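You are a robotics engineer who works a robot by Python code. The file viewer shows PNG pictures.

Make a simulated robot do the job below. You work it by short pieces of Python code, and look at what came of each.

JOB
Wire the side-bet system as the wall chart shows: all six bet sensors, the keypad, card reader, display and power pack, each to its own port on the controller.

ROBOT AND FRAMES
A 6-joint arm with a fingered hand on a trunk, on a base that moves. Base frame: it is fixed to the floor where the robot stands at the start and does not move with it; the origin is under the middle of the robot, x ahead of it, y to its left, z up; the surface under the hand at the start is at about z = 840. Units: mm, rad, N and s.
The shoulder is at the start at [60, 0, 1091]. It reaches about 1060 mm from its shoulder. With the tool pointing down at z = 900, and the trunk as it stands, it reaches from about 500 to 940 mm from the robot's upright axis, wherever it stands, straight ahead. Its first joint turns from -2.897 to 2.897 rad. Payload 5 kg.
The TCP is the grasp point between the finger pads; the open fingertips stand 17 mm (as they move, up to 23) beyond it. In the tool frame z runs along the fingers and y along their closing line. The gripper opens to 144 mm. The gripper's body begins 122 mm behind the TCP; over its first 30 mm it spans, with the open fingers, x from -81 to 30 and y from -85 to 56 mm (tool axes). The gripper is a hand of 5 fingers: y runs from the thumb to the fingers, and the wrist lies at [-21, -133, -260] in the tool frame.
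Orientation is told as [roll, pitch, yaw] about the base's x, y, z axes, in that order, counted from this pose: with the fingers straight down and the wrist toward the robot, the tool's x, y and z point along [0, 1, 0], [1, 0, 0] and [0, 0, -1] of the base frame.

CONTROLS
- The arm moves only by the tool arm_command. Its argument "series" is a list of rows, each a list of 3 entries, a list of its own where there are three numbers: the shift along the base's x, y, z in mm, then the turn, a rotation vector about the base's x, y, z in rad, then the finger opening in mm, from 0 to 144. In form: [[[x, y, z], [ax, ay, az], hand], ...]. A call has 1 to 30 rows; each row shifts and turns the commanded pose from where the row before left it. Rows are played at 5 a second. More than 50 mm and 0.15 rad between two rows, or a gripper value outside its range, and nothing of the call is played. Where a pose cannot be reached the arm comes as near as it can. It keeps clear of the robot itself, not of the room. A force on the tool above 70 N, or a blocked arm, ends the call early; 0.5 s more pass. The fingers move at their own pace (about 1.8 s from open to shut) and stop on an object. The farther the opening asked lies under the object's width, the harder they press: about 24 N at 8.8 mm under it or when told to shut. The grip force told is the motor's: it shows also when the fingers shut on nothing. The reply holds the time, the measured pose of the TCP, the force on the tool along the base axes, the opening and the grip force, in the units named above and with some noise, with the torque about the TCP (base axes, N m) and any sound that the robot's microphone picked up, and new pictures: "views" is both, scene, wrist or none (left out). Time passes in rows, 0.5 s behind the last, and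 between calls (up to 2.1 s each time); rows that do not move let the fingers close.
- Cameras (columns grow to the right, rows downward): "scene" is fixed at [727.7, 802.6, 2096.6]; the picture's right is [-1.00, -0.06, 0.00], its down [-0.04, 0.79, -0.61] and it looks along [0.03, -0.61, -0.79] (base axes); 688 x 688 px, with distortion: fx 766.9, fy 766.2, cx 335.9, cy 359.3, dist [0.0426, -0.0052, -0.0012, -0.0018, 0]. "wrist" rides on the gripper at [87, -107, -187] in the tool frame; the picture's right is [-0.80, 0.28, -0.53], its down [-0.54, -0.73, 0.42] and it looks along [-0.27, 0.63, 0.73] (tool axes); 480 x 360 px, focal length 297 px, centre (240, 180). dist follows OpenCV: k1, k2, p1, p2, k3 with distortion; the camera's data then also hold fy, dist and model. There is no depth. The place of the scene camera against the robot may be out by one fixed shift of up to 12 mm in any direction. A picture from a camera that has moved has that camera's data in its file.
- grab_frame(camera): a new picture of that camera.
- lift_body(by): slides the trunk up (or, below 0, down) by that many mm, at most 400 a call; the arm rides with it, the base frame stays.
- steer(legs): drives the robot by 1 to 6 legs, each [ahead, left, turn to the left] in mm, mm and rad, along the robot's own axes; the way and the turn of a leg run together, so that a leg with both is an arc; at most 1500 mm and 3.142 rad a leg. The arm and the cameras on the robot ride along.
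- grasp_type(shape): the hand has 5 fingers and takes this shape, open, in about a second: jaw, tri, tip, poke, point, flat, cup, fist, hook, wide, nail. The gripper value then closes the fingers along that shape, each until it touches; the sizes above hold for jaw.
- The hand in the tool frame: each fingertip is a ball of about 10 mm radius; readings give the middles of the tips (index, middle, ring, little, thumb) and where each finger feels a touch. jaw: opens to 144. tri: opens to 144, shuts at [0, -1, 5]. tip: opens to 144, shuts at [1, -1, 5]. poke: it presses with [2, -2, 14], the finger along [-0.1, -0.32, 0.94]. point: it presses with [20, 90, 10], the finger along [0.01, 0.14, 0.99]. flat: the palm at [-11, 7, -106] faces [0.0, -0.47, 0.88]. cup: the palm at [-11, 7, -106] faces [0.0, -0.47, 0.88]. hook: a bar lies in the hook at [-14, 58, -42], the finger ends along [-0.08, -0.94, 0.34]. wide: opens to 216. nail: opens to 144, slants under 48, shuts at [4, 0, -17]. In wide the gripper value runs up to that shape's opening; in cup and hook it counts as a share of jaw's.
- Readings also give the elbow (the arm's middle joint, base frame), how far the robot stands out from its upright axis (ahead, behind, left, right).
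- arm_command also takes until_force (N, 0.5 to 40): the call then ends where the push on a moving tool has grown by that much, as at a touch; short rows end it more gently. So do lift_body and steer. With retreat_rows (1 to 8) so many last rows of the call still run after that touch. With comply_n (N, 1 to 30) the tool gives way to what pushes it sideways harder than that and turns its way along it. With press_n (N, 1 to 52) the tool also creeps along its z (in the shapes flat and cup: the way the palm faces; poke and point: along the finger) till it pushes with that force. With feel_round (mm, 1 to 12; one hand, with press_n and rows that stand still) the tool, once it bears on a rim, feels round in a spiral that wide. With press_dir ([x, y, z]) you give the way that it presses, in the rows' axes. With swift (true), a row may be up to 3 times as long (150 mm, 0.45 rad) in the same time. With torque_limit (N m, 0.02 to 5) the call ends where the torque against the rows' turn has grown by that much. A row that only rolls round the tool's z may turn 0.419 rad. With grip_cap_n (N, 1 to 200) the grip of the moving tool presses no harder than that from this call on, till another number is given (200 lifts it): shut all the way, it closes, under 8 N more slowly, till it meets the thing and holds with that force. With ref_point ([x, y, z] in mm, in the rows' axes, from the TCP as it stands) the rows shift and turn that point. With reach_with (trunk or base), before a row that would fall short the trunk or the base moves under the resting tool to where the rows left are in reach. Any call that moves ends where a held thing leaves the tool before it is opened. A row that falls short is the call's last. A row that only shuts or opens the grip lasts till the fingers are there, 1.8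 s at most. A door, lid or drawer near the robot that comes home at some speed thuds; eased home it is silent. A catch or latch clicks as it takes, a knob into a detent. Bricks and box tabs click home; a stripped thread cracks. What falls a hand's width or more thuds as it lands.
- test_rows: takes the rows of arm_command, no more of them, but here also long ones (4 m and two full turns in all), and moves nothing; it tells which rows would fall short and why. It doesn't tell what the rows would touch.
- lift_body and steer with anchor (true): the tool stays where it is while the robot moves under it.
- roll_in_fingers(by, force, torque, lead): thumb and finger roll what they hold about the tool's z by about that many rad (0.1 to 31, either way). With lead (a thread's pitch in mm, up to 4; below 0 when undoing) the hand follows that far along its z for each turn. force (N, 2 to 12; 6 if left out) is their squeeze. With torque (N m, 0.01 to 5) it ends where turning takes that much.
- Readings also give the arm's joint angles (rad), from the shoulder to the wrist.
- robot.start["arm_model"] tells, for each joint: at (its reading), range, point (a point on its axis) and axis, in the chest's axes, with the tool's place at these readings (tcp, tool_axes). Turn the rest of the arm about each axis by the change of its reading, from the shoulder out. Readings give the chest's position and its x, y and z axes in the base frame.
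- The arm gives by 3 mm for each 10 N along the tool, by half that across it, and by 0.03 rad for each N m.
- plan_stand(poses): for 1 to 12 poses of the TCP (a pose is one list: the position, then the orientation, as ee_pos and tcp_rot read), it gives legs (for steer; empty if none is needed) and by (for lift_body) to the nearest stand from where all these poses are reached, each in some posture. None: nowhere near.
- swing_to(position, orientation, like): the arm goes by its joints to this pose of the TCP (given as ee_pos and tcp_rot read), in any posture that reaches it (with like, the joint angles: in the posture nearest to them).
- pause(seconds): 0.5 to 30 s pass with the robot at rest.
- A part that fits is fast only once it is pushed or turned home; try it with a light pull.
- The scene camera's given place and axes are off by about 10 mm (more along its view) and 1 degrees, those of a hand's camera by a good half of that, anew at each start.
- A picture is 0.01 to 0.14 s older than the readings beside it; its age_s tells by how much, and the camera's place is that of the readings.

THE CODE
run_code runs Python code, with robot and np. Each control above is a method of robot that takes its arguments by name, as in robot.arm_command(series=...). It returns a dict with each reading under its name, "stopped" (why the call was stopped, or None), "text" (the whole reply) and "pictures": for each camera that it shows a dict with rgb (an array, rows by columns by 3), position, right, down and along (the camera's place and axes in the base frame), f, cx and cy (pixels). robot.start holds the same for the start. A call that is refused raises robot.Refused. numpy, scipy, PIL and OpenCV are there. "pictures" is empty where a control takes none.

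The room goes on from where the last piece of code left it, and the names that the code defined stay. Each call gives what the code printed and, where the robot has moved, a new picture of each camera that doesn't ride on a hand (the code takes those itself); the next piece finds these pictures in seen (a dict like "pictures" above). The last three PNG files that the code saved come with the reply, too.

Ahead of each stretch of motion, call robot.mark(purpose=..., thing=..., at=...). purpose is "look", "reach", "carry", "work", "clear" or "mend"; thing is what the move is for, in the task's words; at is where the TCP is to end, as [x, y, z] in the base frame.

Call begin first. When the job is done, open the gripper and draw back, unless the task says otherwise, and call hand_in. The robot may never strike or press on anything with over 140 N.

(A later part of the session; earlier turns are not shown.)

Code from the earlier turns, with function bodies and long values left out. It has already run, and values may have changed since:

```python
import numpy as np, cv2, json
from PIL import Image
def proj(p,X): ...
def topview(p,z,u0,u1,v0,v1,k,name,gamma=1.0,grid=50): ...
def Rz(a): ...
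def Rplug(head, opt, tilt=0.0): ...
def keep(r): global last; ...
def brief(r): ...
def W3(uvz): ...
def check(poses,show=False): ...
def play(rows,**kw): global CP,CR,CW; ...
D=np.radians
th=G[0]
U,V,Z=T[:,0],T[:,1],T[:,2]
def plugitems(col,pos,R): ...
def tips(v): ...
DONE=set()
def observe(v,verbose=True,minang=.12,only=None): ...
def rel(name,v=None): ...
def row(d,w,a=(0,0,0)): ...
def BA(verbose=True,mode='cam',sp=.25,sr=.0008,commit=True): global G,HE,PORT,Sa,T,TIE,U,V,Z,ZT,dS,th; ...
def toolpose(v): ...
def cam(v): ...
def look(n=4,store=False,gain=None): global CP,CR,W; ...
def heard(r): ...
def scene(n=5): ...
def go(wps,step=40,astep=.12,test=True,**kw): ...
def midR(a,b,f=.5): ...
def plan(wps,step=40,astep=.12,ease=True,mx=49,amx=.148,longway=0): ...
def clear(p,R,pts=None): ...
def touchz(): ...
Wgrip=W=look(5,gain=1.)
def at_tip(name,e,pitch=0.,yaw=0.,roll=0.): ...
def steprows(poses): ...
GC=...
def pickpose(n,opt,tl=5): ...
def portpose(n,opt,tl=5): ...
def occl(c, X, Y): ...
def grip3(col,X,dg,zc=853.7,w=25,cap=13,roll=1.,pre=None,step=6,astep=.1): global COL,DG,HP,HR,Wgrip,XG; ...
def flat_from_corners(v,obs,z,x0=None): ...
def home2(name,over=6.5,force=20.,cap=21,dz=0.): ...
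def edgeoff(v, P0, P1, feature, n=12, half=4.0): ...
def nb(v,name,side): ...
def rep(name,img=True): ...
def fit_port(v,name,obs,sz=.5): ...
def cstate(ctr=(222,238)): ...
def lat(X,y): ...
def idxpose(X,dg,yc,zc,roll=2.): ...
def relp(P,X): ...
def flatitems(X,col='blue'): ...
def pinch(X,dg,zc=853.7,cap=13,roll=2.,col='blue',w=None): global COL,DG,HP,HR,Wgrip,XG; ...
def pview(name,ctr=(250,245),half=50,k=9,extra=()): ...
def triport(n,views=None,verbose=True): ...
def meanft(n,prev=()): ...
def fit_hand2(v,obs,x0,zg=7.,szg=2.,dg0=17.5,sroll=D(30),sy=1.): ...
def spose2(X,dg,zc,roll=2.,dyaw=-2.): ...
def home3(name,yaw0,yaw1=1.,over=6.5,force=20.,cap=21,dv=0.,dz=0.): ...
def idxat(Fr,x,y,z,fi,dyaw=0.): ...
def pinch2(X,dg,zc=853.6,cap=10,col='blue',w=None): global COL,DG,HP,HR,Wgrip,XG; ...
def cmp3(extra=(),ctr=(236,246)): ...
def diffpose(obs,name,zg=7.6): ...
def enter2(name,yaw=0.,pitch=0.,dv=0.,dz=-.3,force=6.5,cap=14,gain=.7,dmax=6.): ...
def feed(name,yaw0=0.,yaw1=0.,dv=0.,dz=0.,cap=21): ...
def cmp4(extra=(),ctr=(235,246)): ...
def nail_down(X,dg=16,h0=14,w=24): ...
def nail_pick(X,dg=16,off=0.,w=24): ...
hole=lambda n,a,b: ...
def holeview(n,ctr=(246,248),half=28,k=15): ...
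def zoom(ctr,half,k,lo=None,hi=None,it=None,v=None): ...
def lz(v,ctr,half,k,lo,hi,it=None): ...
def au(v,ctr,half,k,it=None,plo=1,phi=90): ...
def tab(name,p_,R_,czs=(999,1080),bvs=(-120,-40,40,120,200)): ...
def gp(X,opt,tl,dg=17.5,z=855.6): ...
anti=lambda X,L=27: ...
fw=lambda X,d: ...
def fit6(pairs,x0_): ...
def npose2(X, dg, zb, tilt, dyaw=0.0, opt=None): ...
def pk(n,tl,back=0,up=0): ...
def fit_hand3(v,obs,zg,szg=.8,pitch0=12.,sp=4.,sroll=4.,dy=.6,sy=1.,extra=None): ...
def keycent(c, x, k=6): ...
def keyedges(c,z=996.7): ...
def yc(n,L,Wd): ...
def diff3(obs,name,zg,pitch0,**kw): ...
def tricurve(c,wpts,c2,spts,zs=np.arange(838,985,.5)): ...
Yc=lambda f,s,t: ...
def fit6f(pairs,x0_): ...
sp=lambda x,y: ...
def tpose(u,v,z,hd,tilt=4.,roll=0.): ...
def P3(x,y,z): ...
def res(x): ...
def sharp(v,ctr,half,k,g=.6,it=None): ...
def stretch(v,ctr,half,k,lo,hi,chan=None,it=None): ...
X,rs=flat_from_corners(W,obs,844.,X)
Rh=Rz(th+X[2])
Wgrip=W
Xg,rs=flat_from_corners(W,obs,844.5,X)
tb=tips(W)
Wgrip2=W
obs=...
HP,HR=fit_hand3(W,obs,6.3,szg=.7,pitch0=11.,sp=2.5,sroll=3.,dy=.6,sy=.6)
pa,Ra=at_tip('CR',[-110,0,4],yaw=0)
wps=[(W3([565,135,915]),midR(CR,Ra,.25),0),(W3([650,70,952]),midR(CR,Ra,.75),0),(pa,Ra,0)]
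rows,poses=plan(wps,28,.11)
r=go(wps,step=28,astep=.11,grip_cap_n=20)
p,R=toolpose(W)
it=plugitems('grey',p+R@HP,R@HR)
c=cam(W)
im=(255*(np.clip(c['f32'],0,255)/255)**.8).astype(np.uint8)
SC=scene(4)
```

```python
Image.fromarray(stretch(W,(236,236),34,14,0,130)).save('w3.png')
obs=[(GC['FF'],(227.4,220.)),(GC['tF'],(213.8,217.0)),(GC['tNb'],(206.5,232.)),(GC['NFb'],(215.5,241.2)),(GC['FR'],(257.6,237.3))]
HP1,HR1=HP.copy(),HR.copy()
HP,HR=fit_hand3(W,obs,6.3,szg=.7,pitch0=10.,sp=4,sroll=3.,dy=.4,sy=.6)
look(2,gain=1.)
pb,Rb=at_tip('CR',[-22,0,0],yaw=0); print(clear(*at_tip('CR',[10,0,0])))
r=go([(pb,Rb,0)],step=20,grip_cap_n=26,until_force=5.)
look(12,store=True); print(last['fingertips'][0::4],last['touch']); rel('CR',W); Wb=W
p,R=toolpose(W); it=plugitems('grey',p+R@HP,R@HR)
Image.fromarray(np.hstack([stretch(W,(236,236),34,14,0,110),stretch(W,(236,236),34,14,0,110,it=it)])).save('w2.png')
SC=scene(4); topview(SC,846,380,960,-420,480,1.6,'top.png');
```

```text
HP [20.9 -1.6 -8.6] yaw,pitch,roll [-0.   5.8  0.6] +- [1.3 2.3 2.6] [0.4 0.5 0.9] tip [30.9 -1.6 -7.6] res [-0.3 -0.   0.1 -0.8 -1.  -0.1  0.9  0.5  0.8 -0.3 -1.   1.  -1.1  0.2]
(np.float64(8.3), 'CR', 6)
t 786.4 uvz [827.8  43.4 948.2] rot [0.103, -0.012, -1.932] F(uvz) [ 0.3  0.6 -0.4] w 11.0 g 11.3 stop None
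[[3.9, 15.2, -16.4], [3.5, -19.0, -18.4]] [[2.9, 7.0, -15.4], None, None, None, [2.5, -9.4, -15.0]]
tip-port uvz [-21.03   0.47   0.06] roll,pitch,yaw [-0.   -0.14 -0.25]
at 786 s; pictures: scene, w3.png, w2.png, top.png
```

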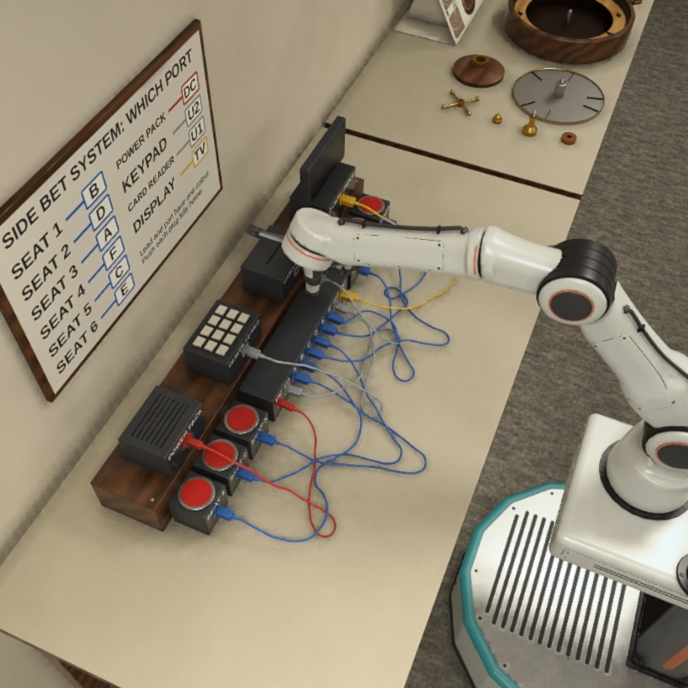

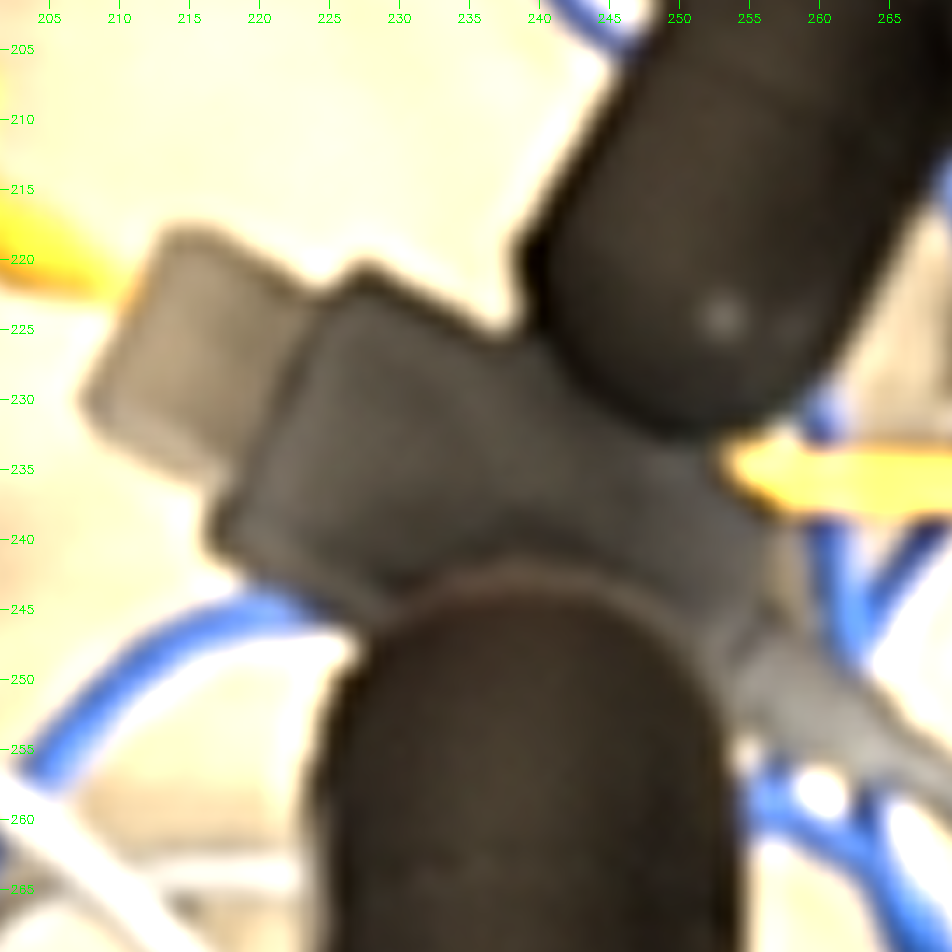

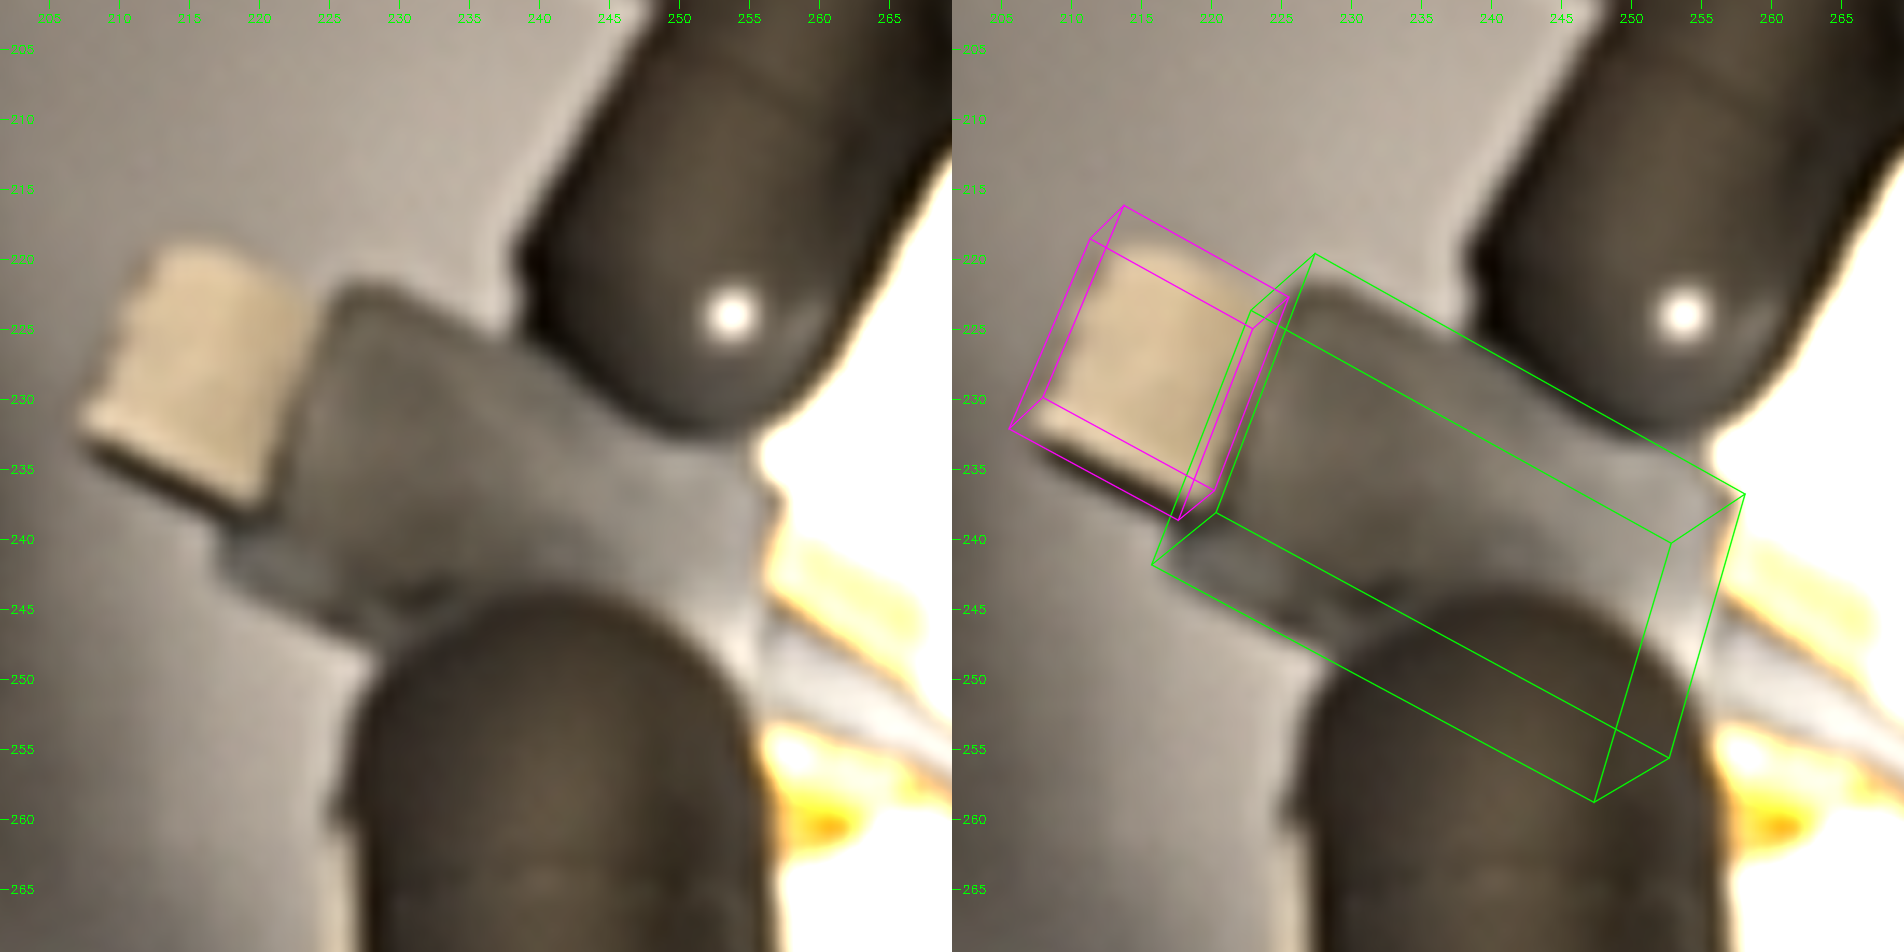

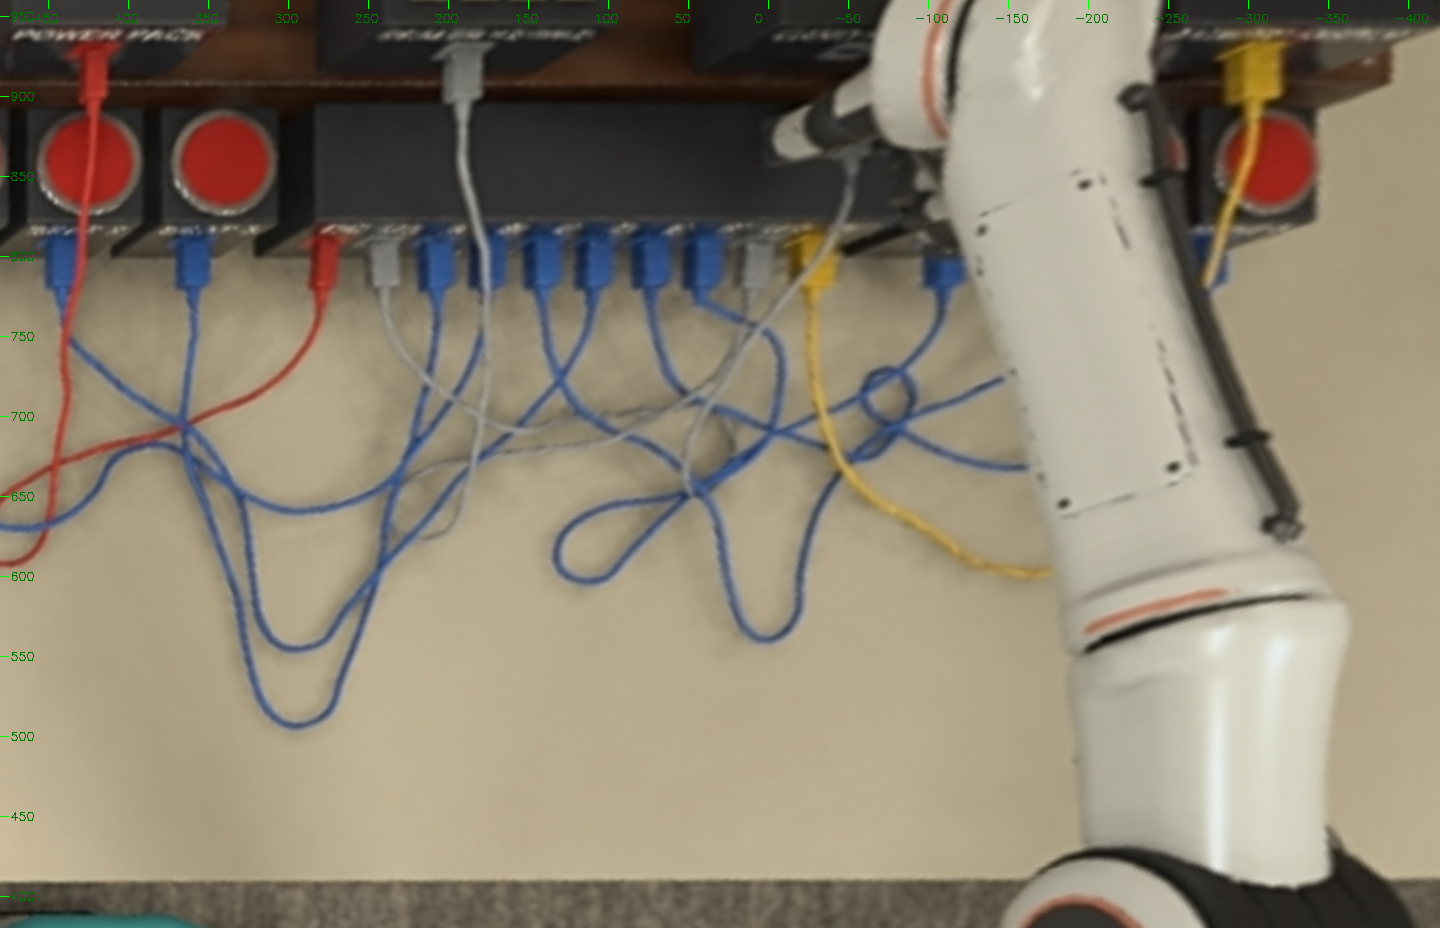

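```python
obs=[(GC['FF'],(227,220.8)),(GC['tF'],(213.4,218.4)),(GC['tN'],(207.3,231.7)),(GC['NFb'],(216.3,243.2)),(GC['FR'],(258.4,236.2))]
HP,HR=fit_hand3(W,obs,6.3,szg=.7,pitch0=10.,sp=1.8,sroll=2.5,dy=.6,sy=.6)
look(2,gain=1.); rel('CR',W)
ps=[at_tip('CR',[-15,.3,.2],pitch=2,yaw=-.3),at_tip('CR',[-9,.3,.3],pitch=.5,yaw=-.5),at_tip('CR',[-5,.3,.3],yaw=-.5)]
r=play(steprows(ps),until_force=5.); brief(r)
look(10); rel('CR',W); print(last['fingertips'][0::4],last['touch']); Wc=W
p,R=toolpose(W); it=plugitems('grey',p+R@HP,R@HR)
Image.fromarray(np.hstack([stretch(W,(236,236),34,14,0,110),stretch(W,(236,236),34,14,0,110,it=it)])).save('w2.png')
```

```text
HP [20.4 -2.  -7.9] yaw,pitch,roll [ 1.5  9.7 -0.2] +- [0.9 1.5 2.1] [0.3 0.4 0.7] tip [30.3 -2.3 -6.2] res [-0.7  0.1 -0.8 -0.3  0.7  0.2  0.2 -0.7  0.8  0.3 -0.5  0.4 -0.1 -0.1]
tip-port uvz [-21.5    1.2   -1.34] roll,pitch,yaw [-0.98  3.83  1.26]
t 787.5 uvz [844.3  42.5 946.3] rot [0.168, 0.001, -1.957] F(uvz) [-0.2  0.2 -0.6] w 11.0 g 11.2 stop None
tip-port uvz [-5.9  -0.58 -0.9 ] roll,pitch,yaw [-0.3   0.14 -0.36]
[[3.9, 15.2, -16.4], [3.5, -19.0, -18.4]] [[2.4, 6.2, -15.4], None, None, None, [3.1, -9.4, -14.6]]
at 787 s; pictures: scene, w2.png
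```

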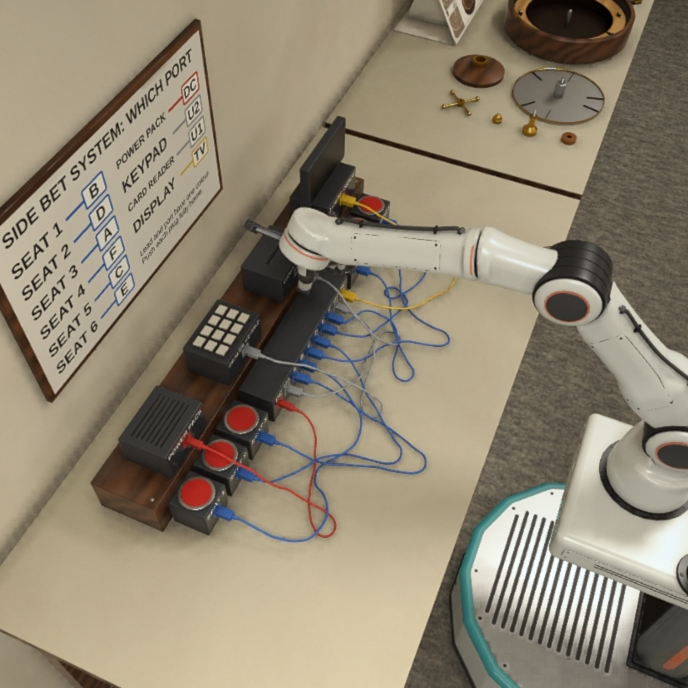

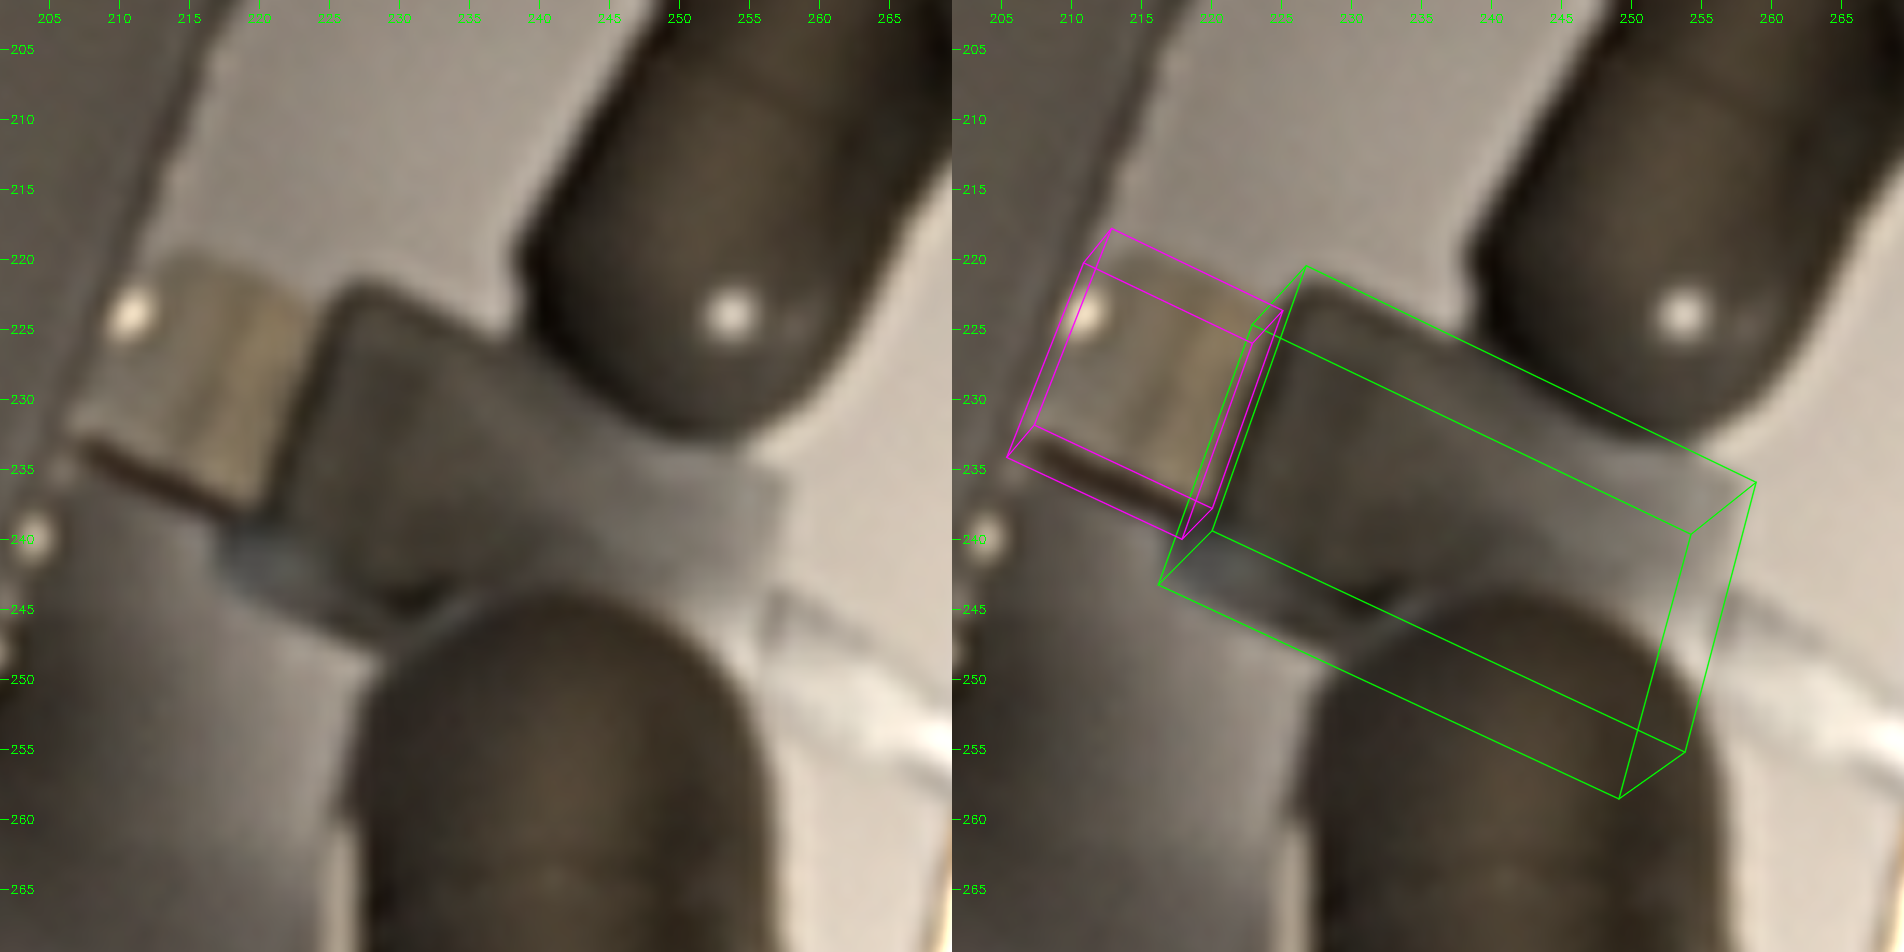

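```python
robot.mark(purpose='work',thing='push the grey plug home in the CARD READER port',at=at_tip('CR',[10,0,0])[0].tolist())
r=play([row([1.5,.8,.9],0),row([1.5,0,.1],0),row([0,0,0],0)],grip_cap_n=30); look(3); e=rel('CR',W)
cv=np.clip(.2-e[1],-1,1)*.7; cz=np.clip(.2-e[2],-1,1)*.7
r=play([row([1.2,cv,cz],0)]+[row([1.5,0,0],0)]*6,until_force=7.); brief(r)
look(8); rel('CR',W); print(last['fingertips'][0::4],last['touch'],heard(r))
Image.fromarray(np.hstack([stretch(Wc,(236,236),34,14,0,110),stretch(W,(236,236),34,14,0,110)])).save('w2.png')
```

```text
tip-port uvz [-1.97  1.32  0.61] roll,pitch,yaw [-0.42  0.03 -0.44]
t 790.4 uvz [856.4  42.6 948.7] rot [0.17, 0.001, -1.957] F(uvz) [-1.9  1.7  1.7] w 11.0 g 24.1 stop stopped in row 7: the force on the tool changed by as much as was asked; the commanded pose now lies on the row's line, as far along as the tool got
tip-port uvz [ 6.28 -0.9   1.96] roll,pitch,yaw [-0.38 -0.04 -0.3 ]
[[3.9, 15.2, -16.4], [2.4, -17.0, -19.5]] [[0.7, 7.7, -12.0], None, None, None, [0.5, -9.3, -14.0]] []
at 790 s; pictures: scene, w2.png
```

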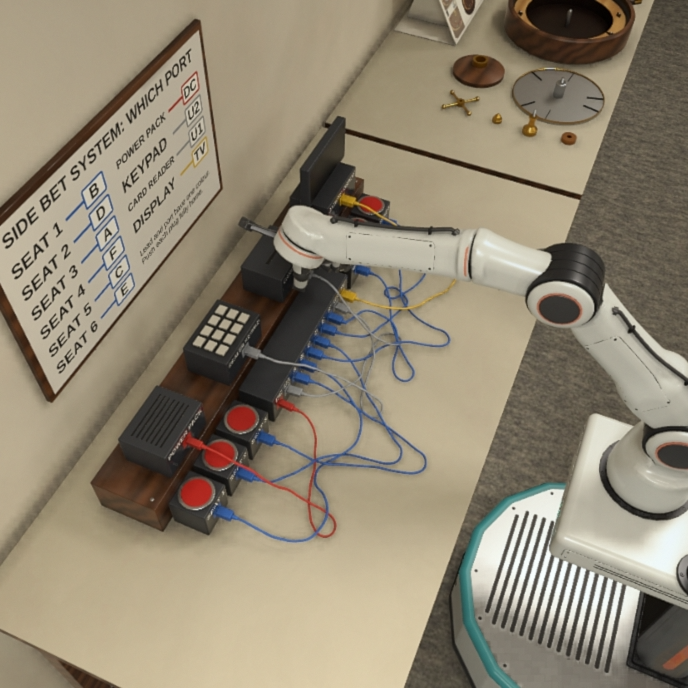

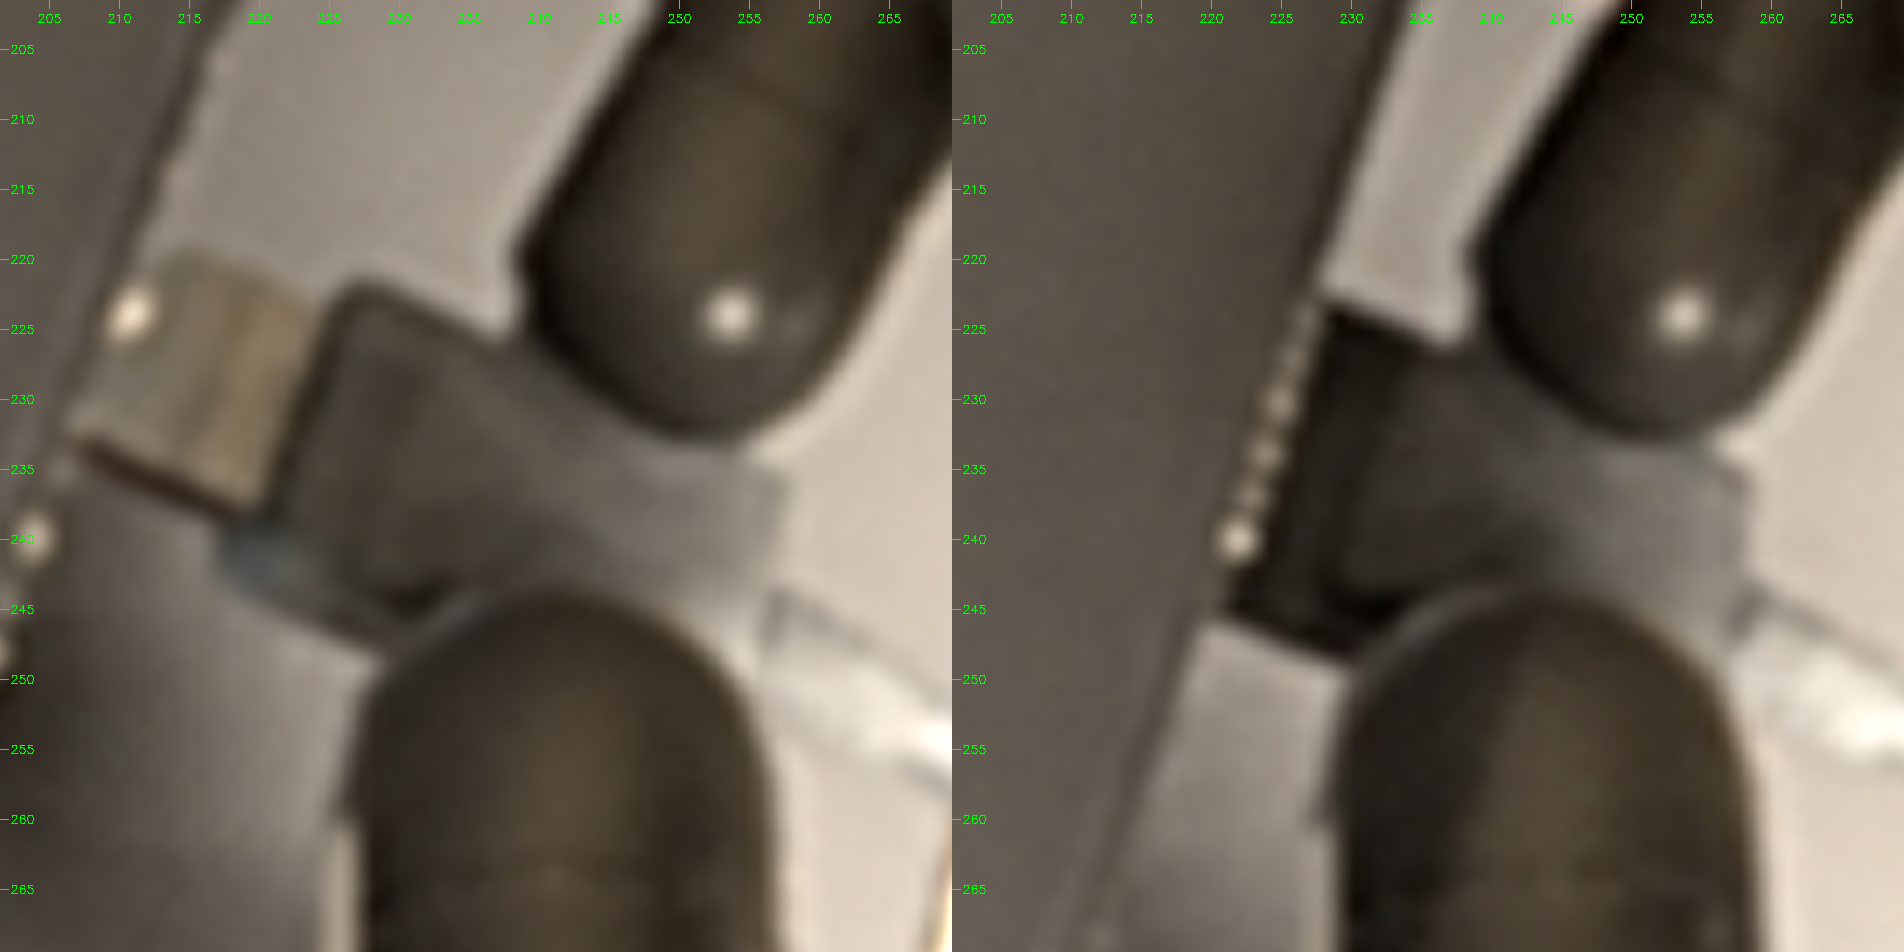

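```python
r,e=home3('CR',-.3,-.3,over=7,force=20,cap=30,dv=0.,dz=1.5)
look(8)
Image.fromarray(np.hstack([stretch(Wc,(236,236),34,14,0,110),stretch(W,(236,236),34,14,0,110)])).save('w2.png')
```

```text
t 791.5 uvz [861.3  43.4 947.8] rot [0.175, 0.013, -1.963] F(uvz) [-14.7   0.2   1.8] w 10.9 g 23.6 stop None
depth [11.9 -0.6  1.1] ['heard: snap'] [[3.9, 15.2, -16.4], [0.7, -16.7, -19.6]] [array([861.5,  34.2, 960.3]), array([858.4,  50.7, 961.9])]
at 791 s; pictures: scene, w2.png
```

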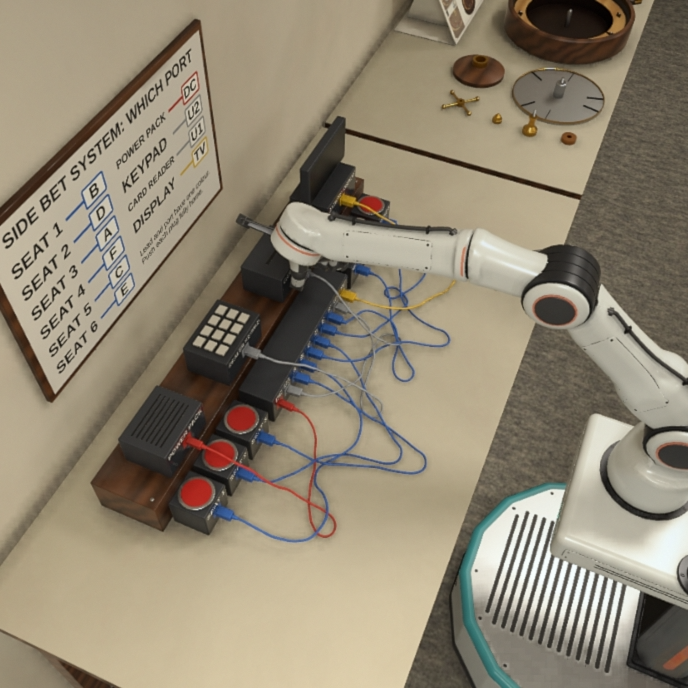

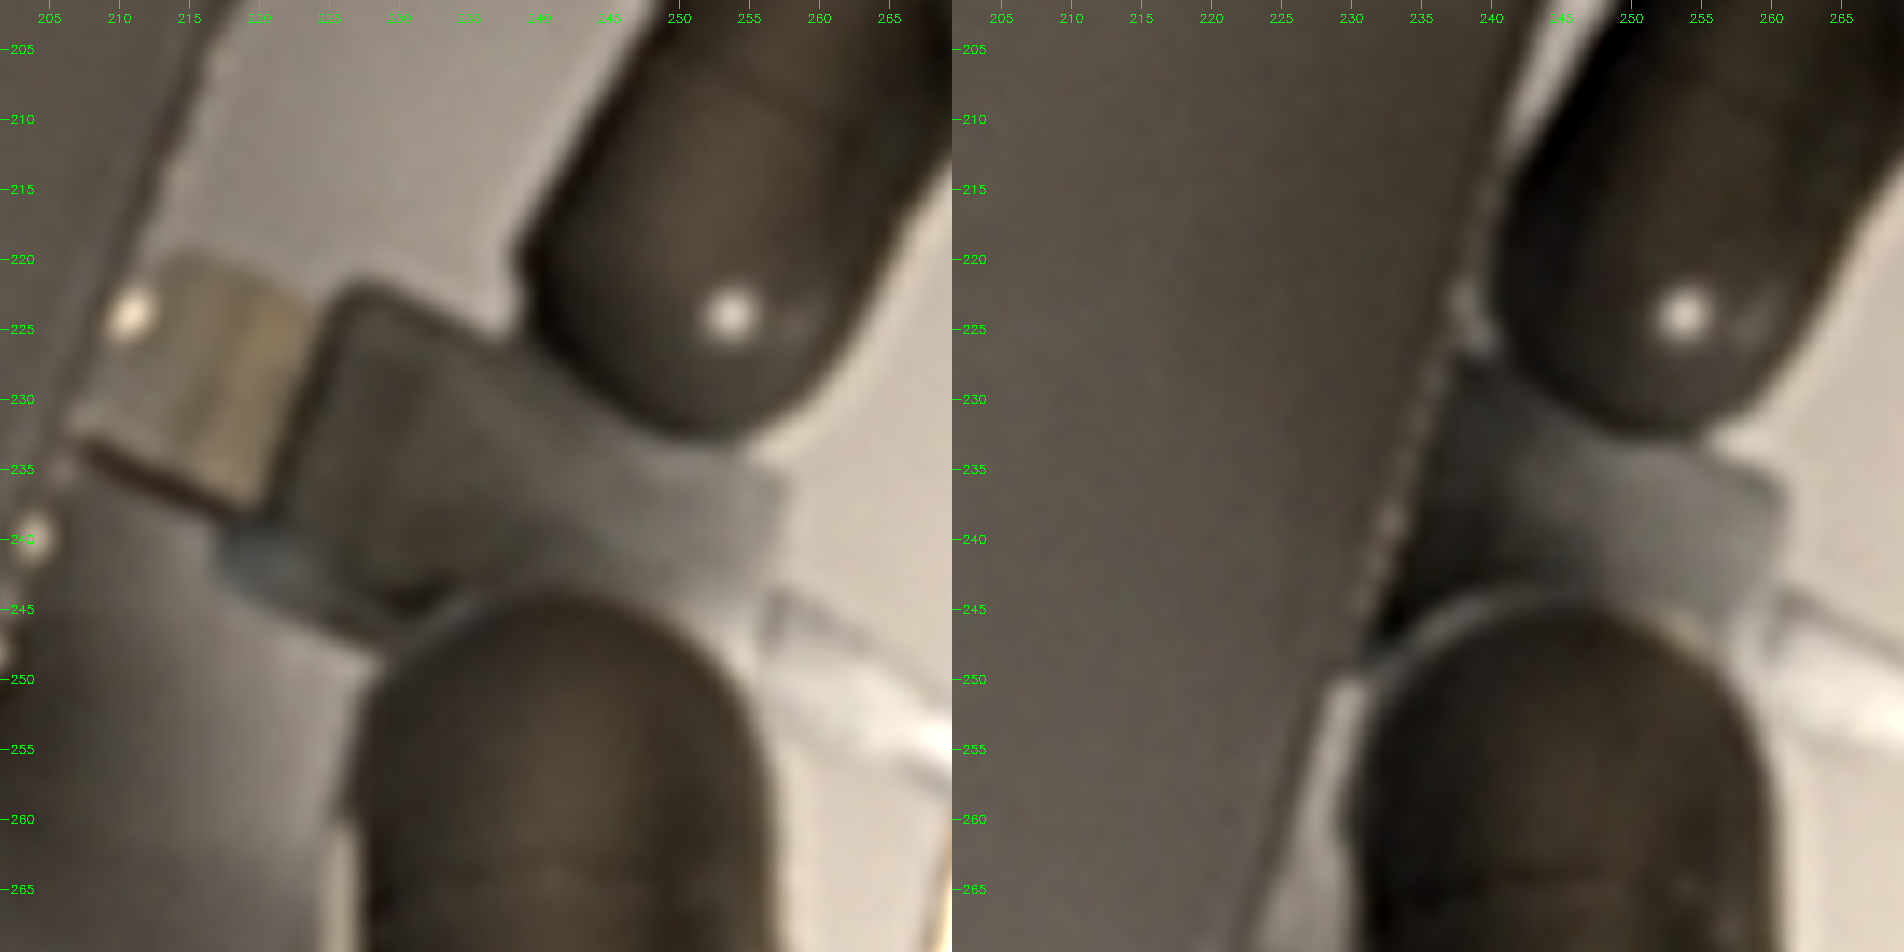

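```python
robot.mark(purpose='clear',thing='card reader lead plug (grey)',at=W3([745,60,1015]).tolist())
r=play([row([-5.5,0,0],0),row([0,0,0],31)]); brief(r); print(r.get('touch'))
r=play([row([-1,0,8],31),row([-2,0,14],31),row([-14,0,22],31)],until_force=5.); brief(r); print(heard(r))
if not r['stopped']:
    r=play([row([-30,4,14],36),row([-40,8,8],42),row([-25,5,2],48)]); brief(r); print(heard(r))
look(10,store=True); c=cam(W); Wv1=W
im=(255*(np.clip(c['f32'],0,255)/255)**.7).astype(np.uint8)
Image.fromarray(cv2.resize(im,None,fx=4,fy=4,interpolation=cv2.INTER_CUBIC)).save('w.png')
```

```text
t 793.3 uvz [860.6  42.  948.3] rot [0.175, 0.011, -1.958] F(uvz) [-0.1 -0.  -0.6] w 31.3 g 0.1 stop None
None
t 795.6 uvz [843.8  42.6 992.6] rot [0.175, 0.011, -1.958] F(uvz) [0.9 0.5 0.3] w 31.3 g 0.1 stop None
[]
t 796.7 uvz [ 748.6   60.2 1015.3] rot [0.177, 0.012, -1.955] F(uvz) [ 0.1 -0.2  0.9] w 44.8 g 0.0 stop None
[]
at 797 s; pictures: scene, w.png
```

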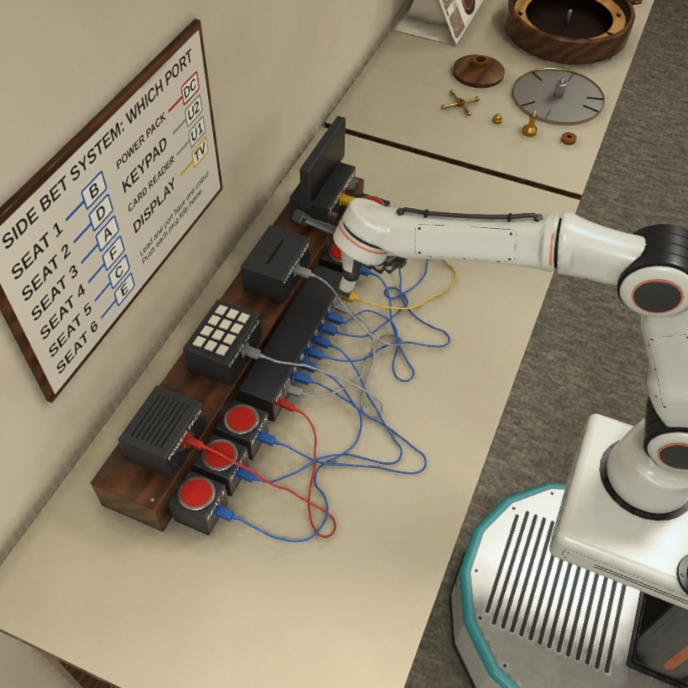

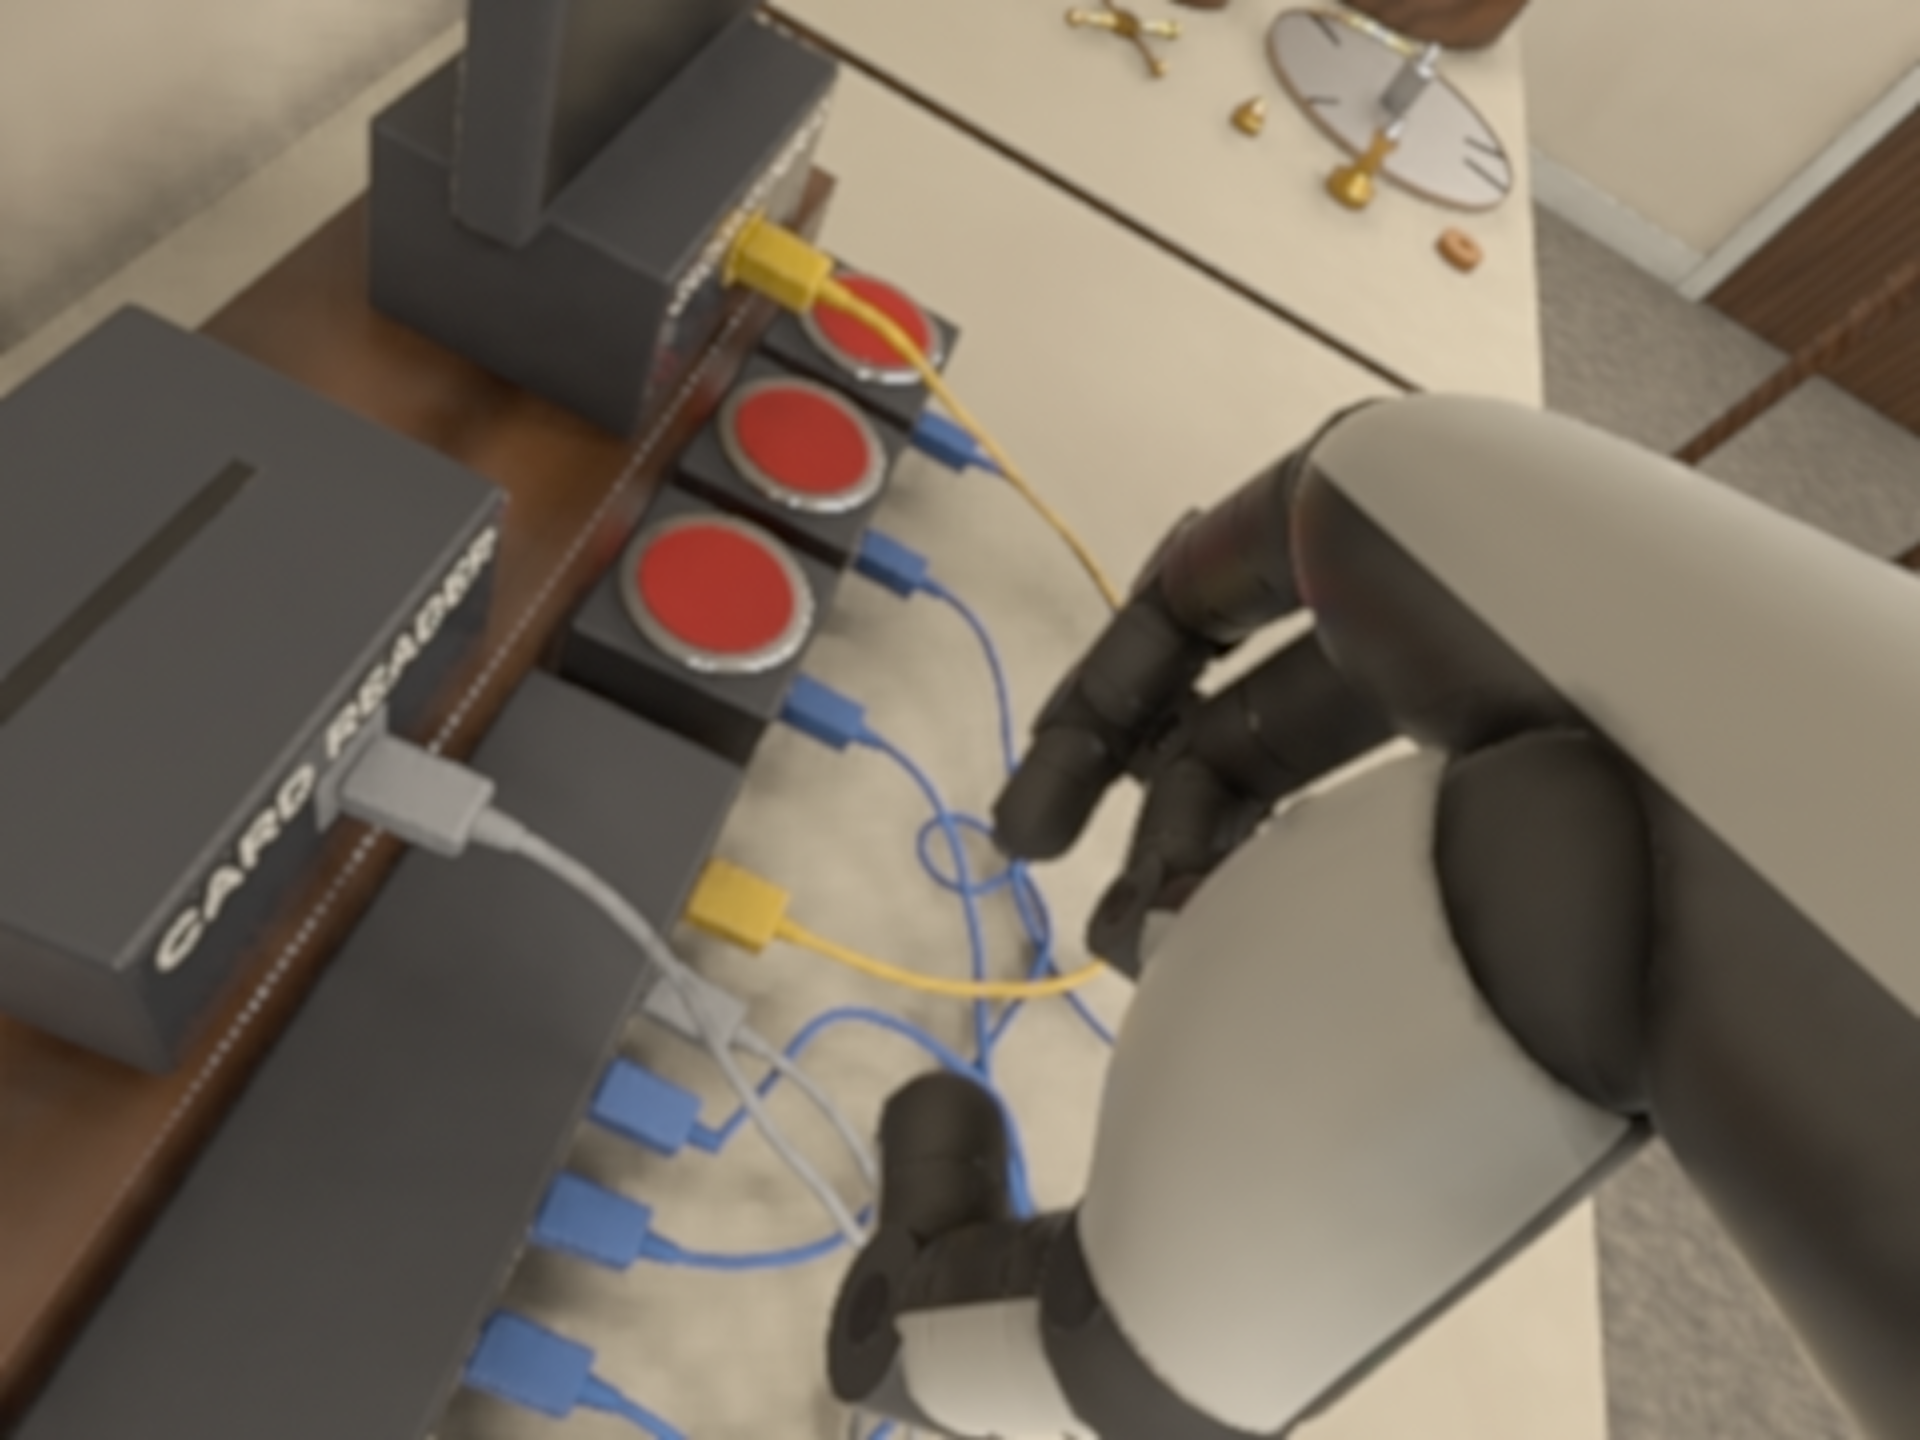

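```python
colof=lambda n:'red' if n in('DC','PP') else 'grey' if n in('U1','U2','KP','CR') else 'yellow' if n in('TV','DP') else 'blue'
def seatpics(v,names,half=24,k=9,g=.65):
    c=cam(v); ims=[]
    for n in names:
        ctr=proj(c,PORT[n]-12*U); it=plugitems(colof(n),PORT[n],Rz(th))[:1]
        a=sharp(v,ctr,half,k,g); b=sharp(v,ctr,half,k,g,it); cv2.putText(a,n,(40,60),0,1.,(255,255,255),2); ims.append(np.vstack([a,b]))
    return ims
ims=seatpics(Wv1,['CR','DP','S6','S5','S4','TV','U2','F','E','D'],half=21,k=9)
Image.fromarray(np.vstack([np.hstack(ims[:5]),np.hstack(ims[5:])])).save('w.png')
print(sorted(DONE))
p0,R0_=toolpose(Wv1); c0=cam(Wv1)
for (u,v,z,hd) in [(560,300,1040,75),(560,330,1060,60),(600,380,1040,50),(520,260,1060,85)]:
    R=Rplug(D(hd),'A',D(5)); p=W3([u,v,z]); M=R@R0_.T
    c=dict(c0); c['position']=p+M@(np.array(c0['position'])-p0)
    for kx in('right','down','along'): c[kx]=M@np.array(c0[kx])
    print((u,v,z,hd),{n:proj(c,PORT[n]).round(0).tolist() for n in['S1','S2','S3','PP','KP','DC','U1','A','B','C']})
```

```text
['A', 'B', 'C', 'CR', 'D', 'DC', 'DP', 'E', 'F', 'KP', 'PP', 'S1', 'S2', 'S3', 'S4', 'S5', 'S6', 'TV', 'U1', 'U2']
(560, 300, 1040, 75) {'S1': [39.0, 74.0], 'S2': [101.0, 98.0], 'S3': [156.0, 119.0], 'PP': [112.0, 10.0], 'KP': [247.0, 77.0], 'DC': [205.0, 138.0], 'U1': [223.0, 145.0], 'A': [240.0, 152.0], 'B': [256.0, 158.0], 'C': [272.0, 164.0]}
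(560, 330, 1060, 60) {'S1': [-4.0, 108.0], 'S2': [69.0, 120.0], 'S3': [130.0, 129.0], 'PP': [59.0, 25.0], 'KP': [211.0, 69.0], 'DC': [181.0, 137.0], 'U1': [200.0, 140.0], 'A': [217.0, 143.0], 'B': [234.0, 145.0], 'C': [249.0, 148.0]}
(600, 380, 1040, 50) {'S1': [2.0, 148.0], 'S2': [81.0, 147.0], 'S3': [144.0, 146.0], 'PP': [57.0, 46.0], 'KP': [218.0, 70.0], 'DC': [195.0, 146.0], 'U1': [214.0, 145.0], 'A': [230.0, 145.0], 'B': [246.0, 145.0], 'C': [261.0, 145.0]}
(520, 260, 1060, 85) {'S1': [72.0, 54.0], 'S2': [121.0, 81.0], 'S3': [166.0, 105.0], 'PP': [141.0, 6.0], 'KP': [253.0, 78.0], 'DC': [208.0, 129.0], 'U1': [224.0, 138.0], 'A': [240.0, 146.0], 'B': [255.0, 155.0], 'C': [269.0, 163.0]}
at 797 s; pictures: w.png
```

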